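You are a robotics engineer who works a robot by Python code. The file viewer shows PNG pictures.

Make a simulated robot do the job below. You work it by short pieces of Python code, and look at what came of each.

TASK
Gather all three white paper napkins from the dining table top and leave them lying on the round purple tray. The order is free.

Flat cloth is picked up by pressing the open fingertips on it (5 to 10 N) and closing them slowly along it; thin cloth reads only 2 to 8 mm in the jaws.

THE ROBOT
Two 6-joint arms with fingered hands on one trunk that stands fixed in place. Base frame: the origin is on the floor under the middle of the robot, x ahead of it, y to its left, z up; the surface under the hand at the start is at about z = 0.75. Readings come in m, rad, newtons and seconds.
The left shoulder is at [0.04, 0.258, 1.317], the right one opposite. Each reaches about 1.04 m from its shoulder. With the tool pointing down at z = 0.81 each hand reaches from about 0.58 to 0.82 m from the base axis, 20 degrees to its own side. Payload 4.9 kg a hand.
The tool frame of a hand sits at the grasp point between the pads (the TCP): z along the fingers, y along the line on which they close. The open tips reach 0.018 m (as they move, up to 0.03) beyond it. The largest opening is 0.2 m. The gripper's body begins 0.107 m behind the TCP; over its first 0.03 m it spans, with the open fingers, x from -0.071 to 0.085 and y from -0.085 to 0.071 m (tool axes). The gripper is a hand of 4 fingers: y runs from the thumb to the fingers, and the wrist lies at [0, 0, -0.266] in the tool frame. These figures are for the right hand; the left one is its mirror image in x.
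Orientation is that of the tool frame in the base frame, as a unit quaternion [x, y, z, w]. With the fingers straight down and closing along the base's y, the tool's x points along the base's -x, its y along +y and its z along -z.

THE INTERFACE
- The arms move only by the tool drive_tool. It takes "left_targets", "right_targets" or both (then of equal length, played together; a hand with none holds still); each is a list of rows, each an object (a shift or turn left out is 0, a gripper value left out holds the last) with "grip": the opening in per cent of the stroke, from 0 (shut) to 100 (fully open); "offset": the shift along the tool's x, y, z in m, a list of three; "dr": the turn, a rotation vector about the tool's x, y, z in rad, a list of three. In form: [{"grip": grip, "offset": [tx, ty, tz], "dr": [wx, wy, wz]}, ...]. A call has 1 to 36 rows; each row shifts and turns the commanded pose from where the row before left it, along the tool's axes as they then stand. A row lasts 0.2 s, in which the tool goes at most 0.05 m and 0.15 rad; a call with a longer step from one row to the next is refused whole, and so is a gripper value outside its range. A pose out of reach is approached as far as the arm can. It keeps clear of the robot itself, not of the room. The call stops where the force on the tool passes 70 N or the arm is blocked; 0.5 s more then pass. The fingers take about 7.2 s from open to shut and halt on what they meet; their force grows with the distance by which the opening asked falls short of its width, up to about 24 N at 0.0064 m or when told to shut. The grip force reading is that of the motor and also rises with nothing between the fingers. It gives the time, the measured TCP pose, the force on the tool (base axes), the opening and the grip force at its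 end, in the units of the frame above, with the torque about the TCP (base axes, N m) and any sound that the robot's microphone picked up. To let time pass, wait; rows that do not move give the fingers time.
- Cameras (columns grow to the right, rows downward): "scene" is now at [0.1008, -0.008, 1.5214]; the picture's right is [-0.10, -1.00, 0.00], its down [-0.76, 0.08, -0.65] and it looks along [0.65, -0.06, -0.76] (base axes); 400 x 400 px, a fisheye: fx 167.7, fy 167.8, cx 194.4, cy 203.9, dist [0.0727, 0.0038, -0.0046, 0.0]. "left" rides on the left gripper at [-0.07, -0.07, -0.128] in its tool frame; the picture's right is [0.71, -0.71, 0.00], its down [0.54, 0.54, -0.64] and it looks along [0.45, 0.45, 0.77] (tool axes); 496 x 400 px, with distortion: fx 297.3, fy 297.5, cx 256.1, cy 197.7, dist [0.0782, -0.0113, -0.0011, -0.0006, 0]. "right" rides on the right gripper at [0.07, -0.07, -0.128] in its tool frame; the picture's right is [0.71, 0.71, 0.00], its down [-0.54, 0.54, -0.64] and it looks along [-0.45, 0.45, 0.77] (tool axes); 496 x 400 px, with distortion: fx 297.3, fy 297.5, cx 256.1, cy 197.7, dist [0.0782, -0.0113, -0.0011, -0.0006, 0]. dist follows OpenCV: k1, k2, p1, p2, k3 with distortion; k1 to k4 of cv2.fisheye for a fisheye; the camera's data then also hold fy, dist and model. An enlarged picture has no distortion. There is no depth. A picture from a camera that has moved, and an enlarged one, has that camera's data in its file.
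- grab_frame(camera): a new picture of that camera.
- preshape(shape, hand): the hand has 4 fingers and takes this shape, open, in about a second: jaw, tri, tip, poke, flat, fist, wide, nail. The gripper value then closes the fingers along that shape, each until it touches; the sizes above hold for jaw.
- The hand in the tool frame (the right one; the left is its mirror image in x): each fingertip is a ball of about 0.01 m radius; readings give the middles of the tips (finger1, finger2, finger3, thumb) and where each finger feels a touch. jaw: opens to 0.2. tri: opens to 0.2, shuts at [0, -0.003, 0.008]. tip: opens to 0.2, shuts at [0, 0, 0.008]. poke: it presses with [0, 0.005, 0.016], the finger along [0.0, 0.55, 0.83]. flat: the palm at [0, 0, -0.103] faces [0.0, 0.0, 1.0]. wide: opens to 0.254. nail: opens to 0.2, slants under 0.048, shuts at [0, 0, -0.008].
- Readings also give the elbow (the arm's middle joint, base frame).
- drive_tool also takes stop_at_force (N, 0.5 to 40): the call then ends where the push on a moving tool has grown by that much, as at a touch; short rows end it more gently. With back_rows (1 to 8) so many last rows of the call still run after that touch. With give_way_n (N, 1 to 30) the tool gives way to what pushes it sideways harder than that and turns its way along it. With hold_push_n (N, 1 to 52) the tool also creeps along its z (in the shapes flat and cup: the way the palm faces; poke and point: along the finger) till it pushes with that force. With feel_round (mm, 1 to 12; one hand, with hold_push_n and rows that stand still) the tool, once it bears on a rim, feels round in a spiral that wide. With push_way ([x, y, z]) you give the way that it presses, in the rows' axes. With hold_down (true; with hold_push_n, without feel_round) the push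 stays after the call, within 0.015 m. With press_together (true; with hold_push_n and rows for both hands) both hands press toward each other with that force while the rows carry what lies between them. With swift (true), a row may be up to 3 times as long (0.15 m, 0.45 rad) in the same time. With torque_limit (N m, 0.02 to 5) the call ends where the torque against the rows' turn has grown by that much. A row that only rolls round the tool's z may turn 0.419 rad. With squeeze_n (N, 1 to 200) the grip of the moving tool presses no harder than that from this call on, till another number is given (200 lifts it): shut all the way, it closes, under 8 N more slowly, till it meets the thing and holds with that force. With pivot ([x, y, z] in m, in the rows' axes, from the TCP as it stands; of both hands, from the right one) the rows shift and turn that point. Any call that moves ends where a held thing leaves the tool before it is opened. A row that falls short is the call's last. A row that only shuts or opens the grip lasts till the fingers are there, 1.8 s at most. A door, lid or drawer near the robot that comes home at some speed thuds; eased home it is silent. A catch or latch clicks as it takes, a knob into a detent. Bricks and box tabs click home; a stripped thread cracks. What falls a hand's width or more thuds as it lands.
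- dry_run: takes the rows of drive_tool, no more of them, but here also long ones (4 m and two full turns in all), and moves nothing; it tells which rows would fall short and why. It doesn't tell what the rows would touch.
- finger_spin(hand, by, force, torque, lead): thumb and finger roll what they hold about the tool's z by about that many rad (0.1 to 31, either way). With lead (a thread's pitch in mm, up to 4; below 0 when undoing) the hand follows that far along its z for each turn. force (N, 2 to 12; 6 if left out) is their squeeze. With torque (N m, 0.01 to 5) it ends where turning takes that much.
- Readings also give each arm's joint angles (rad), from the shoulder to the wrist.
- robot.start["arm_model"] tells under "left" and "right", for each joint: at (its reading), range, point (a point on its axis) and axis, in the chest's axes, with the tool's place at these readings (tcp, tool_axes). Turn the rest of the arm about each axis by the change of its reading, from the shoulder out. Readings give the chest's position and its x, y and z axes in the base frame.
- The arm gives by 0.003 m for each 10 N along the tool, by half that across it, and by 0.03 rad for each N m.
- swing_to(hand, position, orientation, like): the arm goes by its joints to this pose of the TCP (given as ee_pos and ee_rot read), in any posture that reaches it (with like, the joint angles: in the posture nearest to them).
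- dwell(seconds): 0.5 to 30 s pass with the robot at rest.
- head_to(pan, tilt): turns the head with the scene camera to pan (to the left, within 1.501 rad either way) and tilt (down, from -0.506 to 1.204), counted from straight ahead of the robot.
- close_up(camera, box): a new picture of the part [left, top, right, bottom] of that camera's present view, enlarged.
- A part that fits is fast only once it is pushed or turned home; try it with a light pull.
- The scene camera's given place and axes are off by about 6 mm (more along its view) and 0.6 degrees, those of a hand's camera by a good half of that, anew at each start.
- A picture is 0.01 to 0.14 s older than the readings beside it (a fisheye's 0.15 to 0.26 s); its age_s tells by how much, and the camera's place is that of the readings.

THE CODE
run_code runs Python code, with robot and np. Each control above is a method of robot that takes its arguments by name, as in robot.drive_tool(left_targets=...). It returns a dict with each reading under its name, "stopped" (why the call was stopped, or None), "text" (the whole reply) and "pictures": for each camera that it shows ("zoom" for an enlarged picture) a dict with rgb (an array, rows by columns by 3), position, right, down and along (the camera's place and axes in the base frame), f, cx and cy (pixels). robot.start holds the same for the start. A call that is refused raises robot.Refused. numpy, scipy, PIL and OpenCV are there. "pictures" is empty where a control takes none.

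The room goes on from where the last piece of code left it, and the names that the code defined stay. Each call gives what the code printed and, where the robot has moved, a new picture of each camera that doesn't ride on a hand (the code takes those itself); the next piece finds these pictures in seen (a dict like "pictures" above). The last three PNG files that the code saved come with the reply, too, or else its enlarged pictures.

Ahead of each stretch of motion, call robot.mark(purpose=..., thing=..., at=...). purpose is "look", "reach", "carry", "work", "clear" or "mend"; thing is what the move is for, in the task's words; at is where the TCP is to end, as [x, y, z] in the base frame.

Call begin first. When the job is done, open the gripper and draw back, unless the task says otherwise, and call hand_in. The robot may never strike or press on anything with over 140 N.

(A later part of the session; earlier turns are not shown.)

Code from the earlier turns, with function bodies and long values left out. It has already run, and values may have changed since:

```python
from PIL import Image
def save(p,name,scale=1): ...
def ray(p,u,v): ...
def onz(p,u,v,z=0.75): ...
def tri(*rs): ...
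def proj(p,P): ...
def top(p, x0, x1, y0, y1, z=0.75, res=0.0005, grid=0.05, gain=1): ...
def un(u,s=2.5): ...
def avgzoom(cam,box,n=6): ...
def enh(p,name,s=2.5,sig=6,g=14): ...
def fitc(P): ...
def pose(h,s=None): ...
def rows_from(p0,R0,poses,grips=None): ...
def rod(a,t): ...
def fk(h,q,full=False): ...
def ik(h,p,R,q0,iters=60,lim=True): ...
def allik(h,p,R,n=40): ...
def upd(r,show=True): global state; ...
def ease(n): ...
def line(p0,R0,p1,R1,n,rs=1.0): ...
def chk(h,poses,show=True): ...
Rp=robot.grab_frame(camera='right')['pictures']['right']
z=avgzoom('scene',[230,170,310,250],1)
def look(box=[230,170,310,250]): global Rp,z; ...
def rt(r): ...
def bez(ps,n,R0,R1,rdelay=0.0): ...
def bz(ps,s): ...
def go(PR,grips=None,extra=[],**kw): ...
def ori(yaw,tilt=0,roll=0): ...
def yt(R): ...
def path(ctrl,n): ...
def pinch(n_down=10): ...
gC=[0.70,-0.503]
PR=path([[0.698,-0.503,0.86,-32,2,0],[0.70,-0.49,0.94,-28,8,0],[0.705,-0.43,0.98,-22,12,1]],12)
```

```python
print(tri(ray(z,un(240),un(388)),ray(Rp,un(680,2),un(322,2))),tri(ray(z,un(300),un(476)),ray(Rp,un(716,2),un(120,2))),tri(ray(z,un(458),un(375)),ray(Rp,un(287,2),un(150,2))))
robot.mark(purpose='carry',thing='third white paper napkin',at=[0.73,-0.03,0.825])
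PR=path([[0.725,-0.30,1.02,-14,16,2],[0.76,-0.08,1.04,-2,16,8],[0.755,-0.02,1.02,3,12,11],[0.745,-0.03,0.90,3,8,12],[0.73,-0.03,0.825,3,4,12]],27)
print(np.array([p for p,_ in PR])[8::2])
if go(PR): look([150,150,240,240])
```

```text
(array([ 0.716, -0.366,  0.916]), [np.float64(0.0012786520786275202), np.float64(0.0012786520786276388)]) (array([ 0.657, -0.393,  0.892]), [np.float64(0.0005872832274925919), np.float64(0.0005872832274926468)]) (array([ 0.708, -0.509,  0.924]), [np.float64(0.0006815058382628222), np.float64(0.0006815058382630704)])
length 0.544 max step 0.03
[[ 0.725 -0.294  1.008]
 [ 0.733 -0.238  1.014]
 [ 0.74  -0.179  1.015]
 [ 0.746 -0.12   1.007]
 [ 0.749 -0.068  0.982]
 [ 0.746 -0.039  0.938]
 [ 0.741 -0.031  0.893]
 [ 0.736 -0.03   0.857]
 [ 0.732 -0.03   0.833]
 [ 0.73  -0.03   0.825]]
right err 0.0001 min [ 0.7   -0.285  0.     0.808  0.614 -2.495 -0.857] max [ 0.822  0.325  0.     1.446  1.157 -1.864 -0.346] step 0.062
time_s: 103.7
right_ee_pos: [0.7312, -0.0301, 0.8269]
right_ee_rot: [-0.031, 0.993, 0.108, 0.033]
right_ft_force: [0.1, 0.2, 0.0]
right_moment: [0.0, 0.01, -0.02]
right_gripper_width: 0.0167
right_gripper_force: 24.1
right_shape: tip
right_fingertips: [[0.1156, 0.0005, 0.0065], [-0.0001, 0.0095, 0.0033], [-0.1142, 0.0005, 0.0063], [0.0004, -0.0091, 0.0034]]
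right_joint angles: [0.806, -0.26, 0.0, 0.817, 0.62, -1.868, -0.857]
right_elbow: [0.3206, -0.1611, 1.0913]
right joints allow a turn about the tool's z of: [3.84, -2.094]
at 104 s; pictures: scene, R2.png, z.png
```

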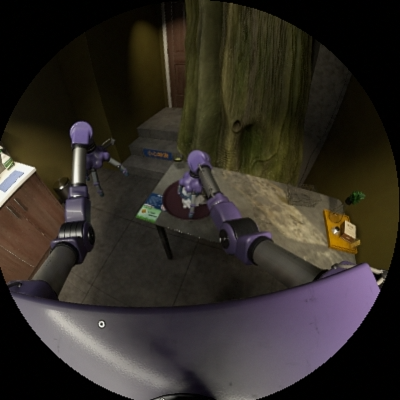

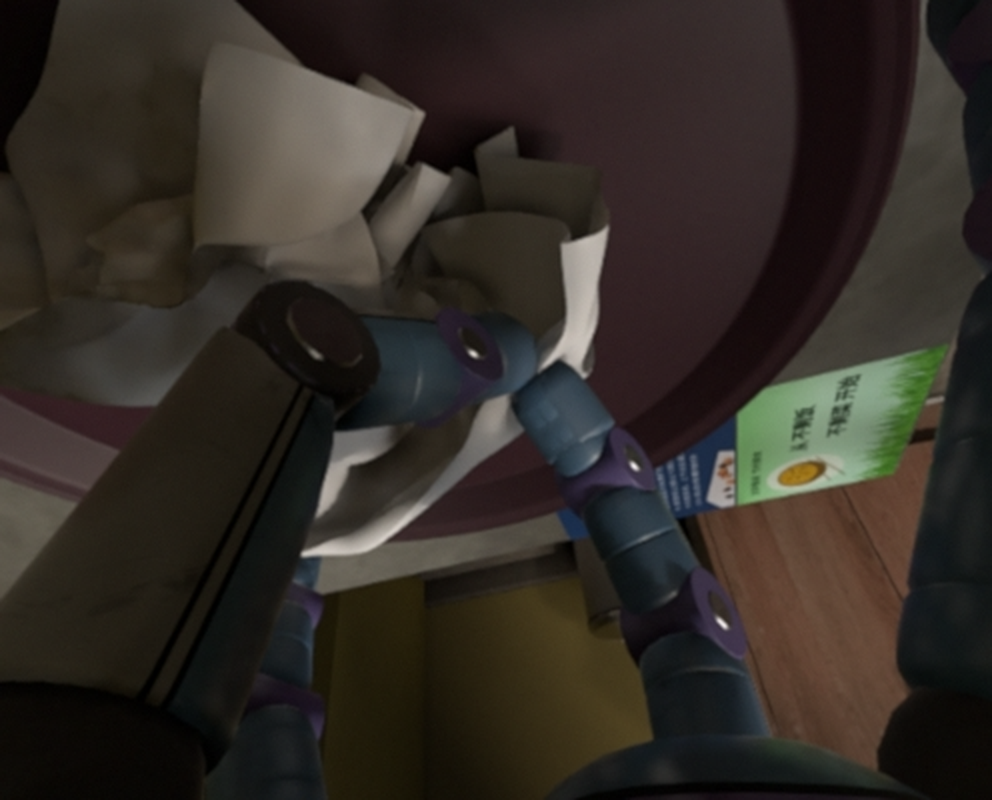

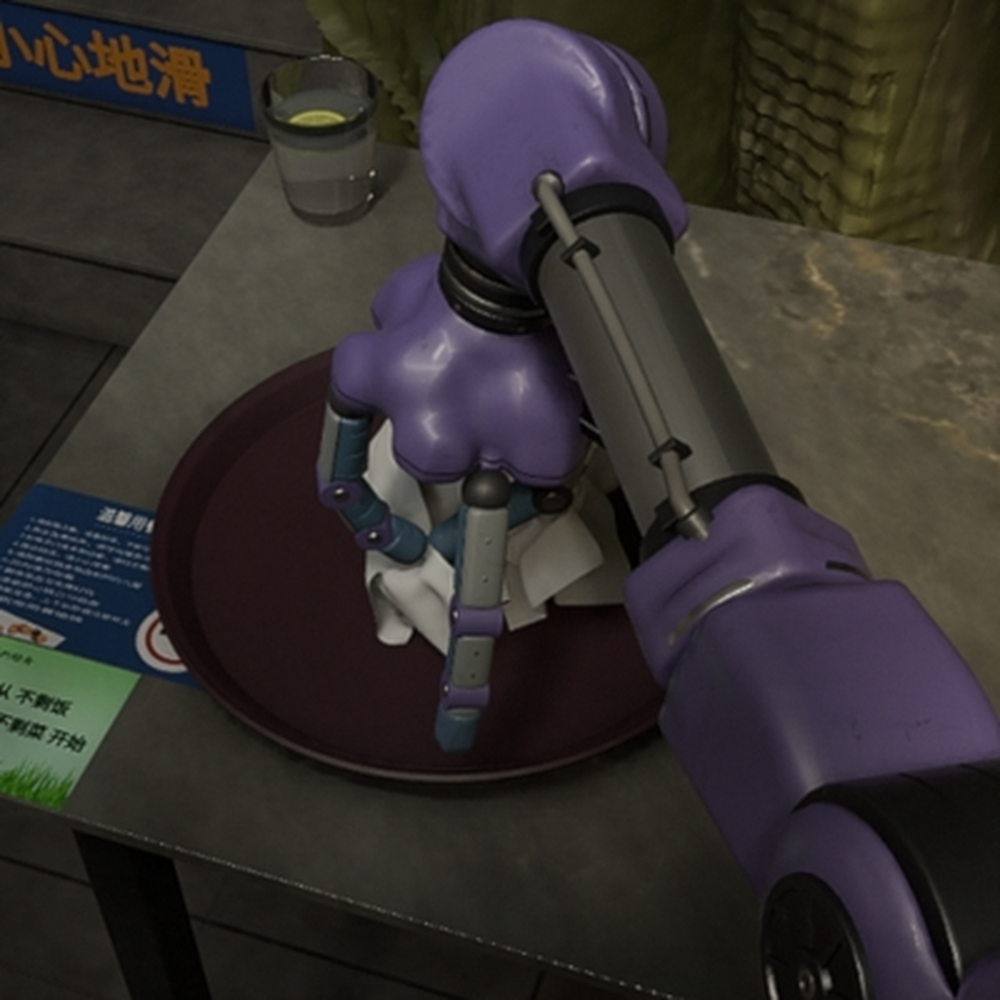

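```python
robot.mark(purpose='clear',thing='third white paper napkin',at=[0.725,-0.045,0.91])
r=upd(robot.drive_tool(right_targets=[{'grip':25}]))
Rq=robot.grab_frame(camera='right')['pictures']['right']; save(Rq,'Rq.png',2)
PR=path([[0.731,-0.032,0.87,3,5,12],[0.725,-0.045,0.91,2,6,11]],7)
if go(PR,list(np.linspace(25,44,8)[1:])): look([150,150,240,240])
```

```text
t 105.5 stopped None
   right_ee_pos [0.7313, -0.0301, 0.8271]
   right_ee_rot [-0.031, 0.993, 0.108, 0.033]
   right_ft_force [0.0, 0.0, 0.1]
   right_gripper_width 0.0506
   right_gripper_force 0.1
   right_fingertips [[0.146, -0.0005, -0.0133], [0.0001, 0.0353, 0.008], [-0.1453, 0.0001, -0.0132], [-0.0001, -0.0353, 0.0081]]
   right_joint angles [0.805, -0.26, 0.0, 0.819, 0.62, -1.869, -0.857]
length 0.085 max step 0.018
right err 0.0 min [ 0.775 -0.277  0.     0.824  0.627 -2.164 -0.851] max [ 0.809 -0.258  0.     1.078  0.732 -1.881 -0.683] step 0.063
time_s: 108.1
right_ee_pos: [0.7247, -0.0425, 0.9086]
right_ee_rot: [-0.022, 0.994, 0.096, 0.05]
right_ft_force: [0.4, 0.1, 0.7]
right_moment: [-0.01, -0.03, 0.01]
right_gripper_width: 0.0873
right_gripper_force: 0.1
right_shape: tip
right_fingertips: [[0.146, -0.0005, -0.0133], [0.0002, 0.0526, 0.0082], [-0.1453, 0.0001, -0.0132], [0.0003, -0.054, 0.0079]]
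right_joint angles: [0.775, -0.281, 0.0, 1.075, 0.724, -2.161, -0.681]
right_elbow: [0.3147, -0.1533, 1.0873]
right joints allow a turn about the tool's z of: [3.665, -2.269]
at 108 s; pictures: scene, Rq.png, R2.png, z.png
```

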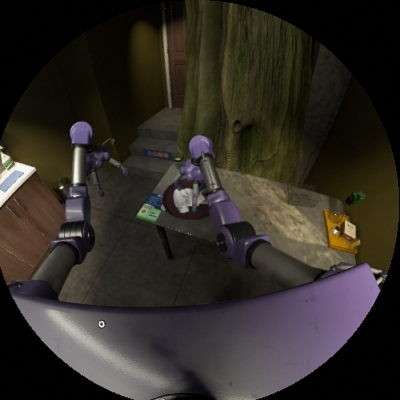

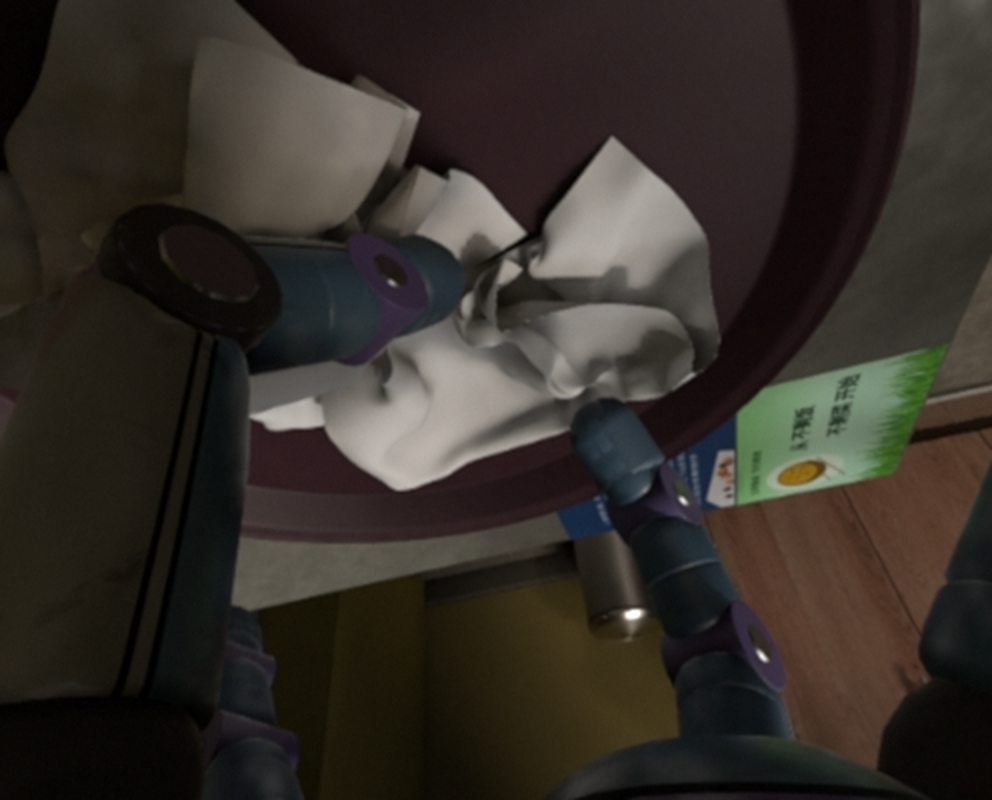

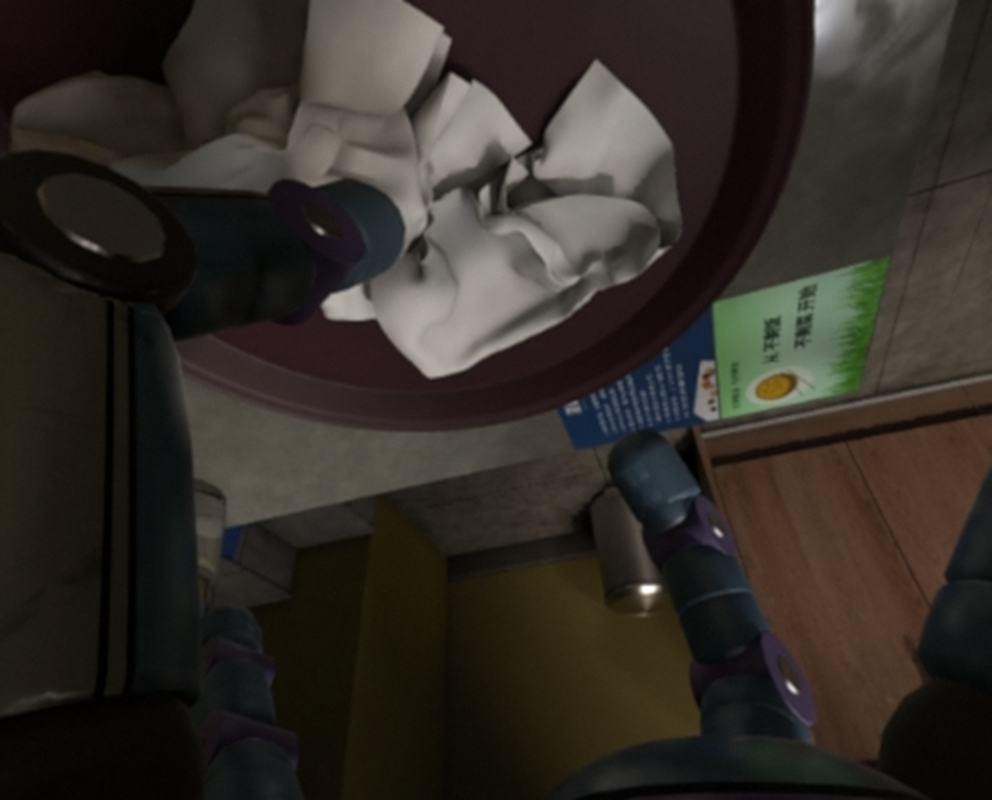

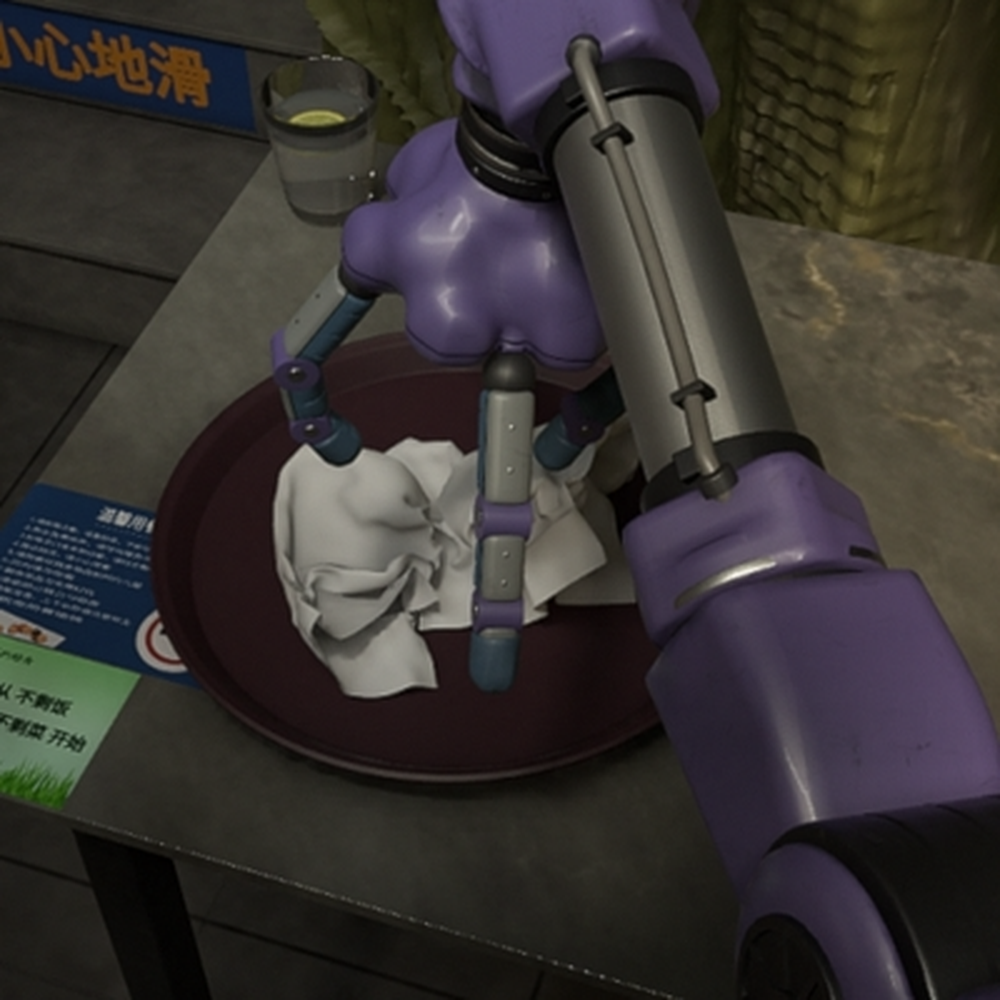

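```python
robot.mark(purpose='clear',thing='round purple tray',at=[0.64,-0.33,0.99])
PR=path([[0.70,-0.13,0.97,-3,14,8],[0.64,-0.33,0.99,-12,20,0]],15)
if go(PR,list(np.linspace(44,85,16)[1:])):
    zT=avgzoom('scene',[150,160,230,240],2); save(zT,'zT.png',2.5)
    zc2=avgzoom('scene',[275,160,375,260],2); save(zc2,'zc.png',2.5)
    Image.fromarray(top(zT,0.58,1.0,-0.26,0.16,z=0.78,gain=1.3)).save('t1.png')
```

```text
length 0.313 max step 0.031
right err 0.0 min [ 0.456 -0.28   0.     1.093  0.727 -2.548 -0.679] max [ 0.768  0.178  0.     1.838  1.133 -2.169 -0.332] step 0.088
time_s: 111.5
right_ee_pos: [0.639, -0.33, 0.9914]
right_ee_rot: [0.103, 0.979, -0.017, 0.172]
right_ft_force: [0.8, 0.3, -0.6]
right_moment: [0.02, -0.02, 0.0]
right_gripper_width: 0.1689
right_gripper_force: 0.1
right_shape: tip
right_fingertips: [[0.146, -0.0005, -0.0133], [0.0004, 0.0948, 0.0087], [-0.1453, 0.0001, -0.0132], [0.0, -0.0941, 0.0081]]
right_joint angles: [0.454, 0.185, 0.0, 1.843, 1.15, -2.553, -0.321]
right_elbow: [0.2303, -0.3277, 1.0022]
right joints allow a turn about the tool's z of: [3.316, -2.618]
at 111 s; pictures: scene, zT.png, zc.png, t1.png
```

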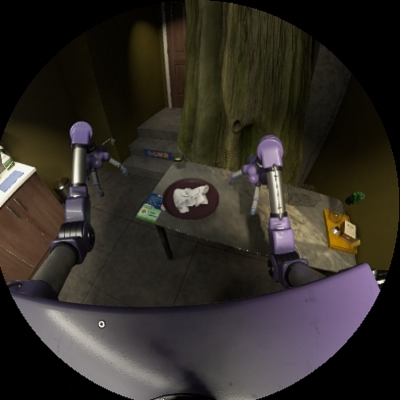

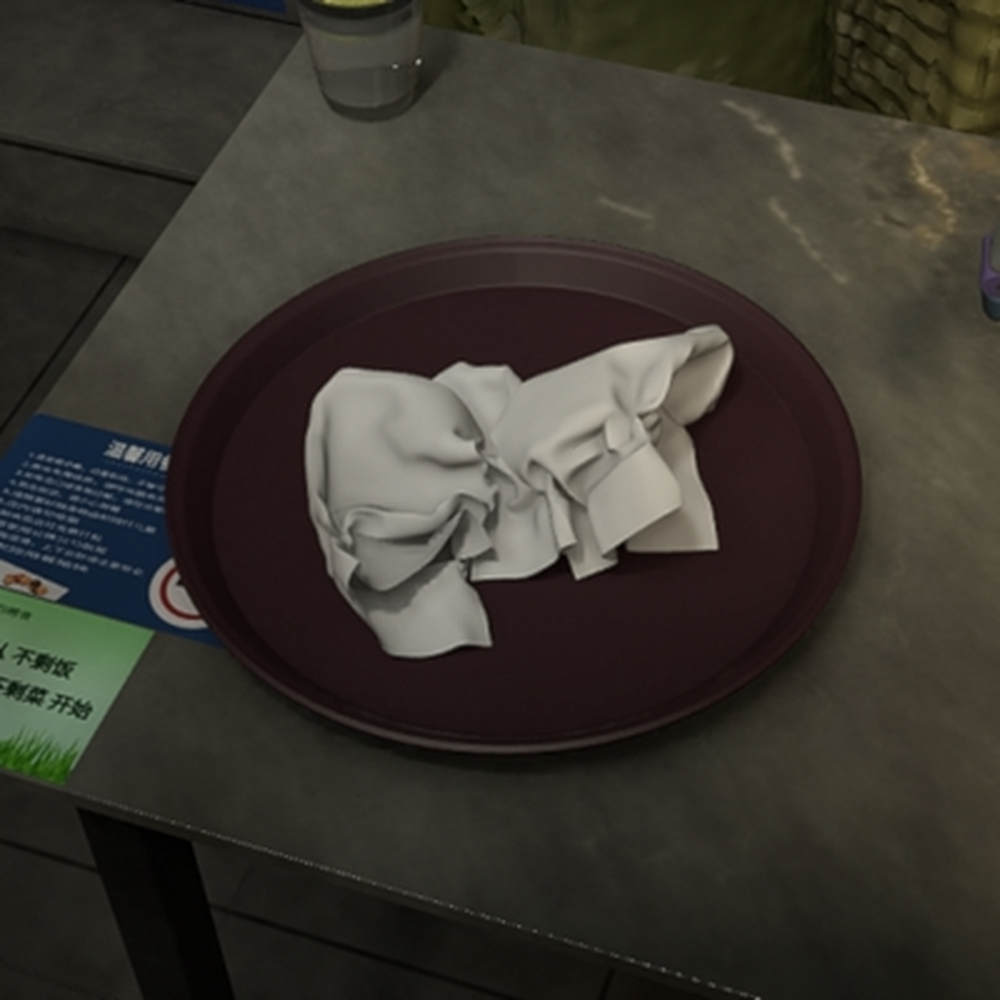

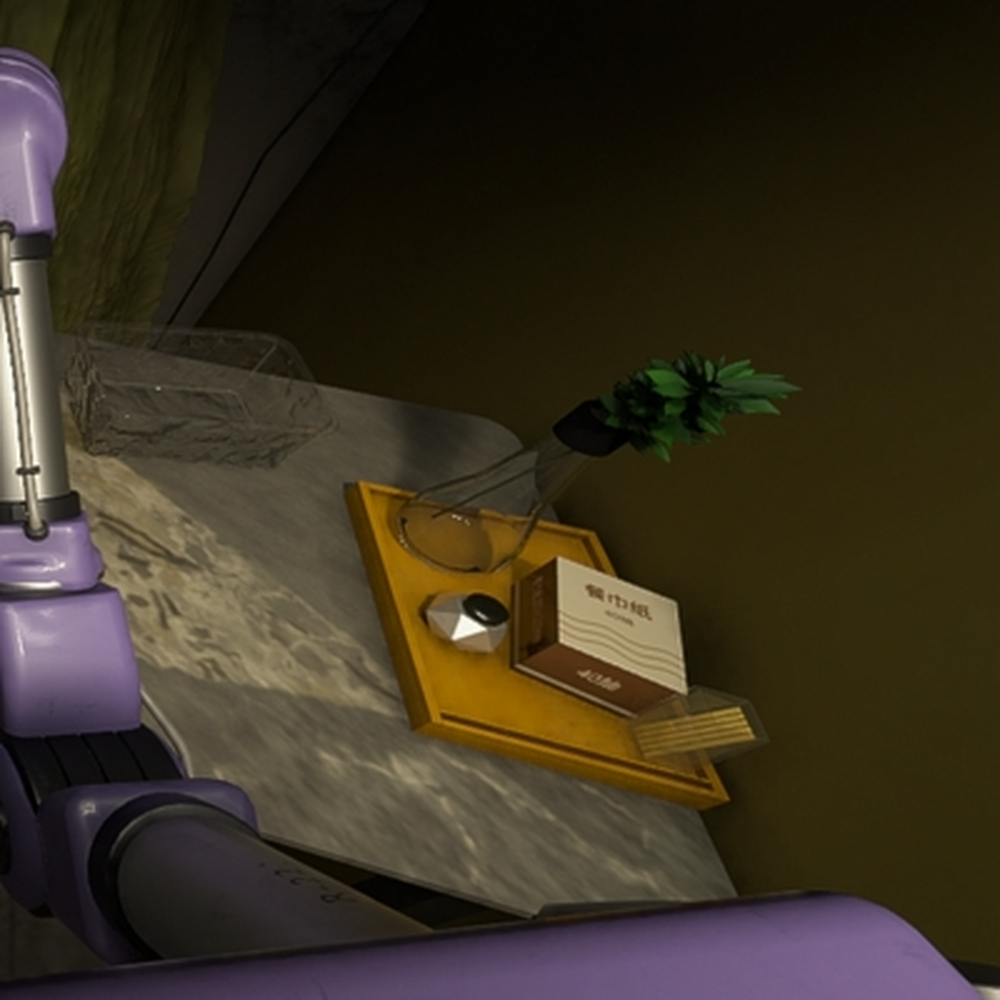

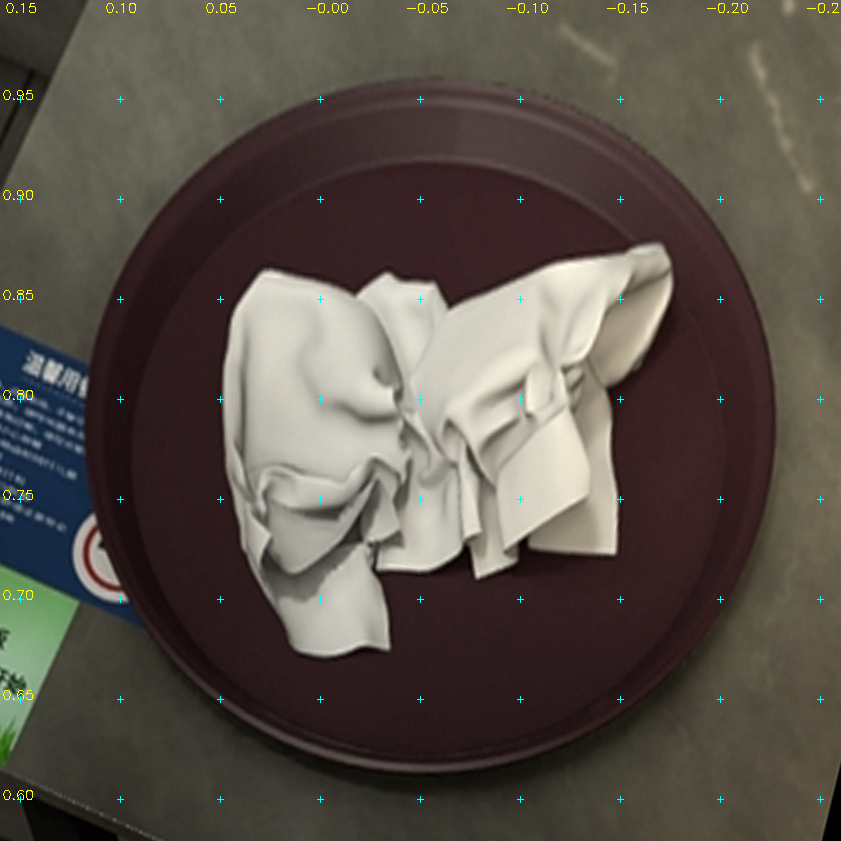

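Request:
hand_in()

```text
Handed in.
```

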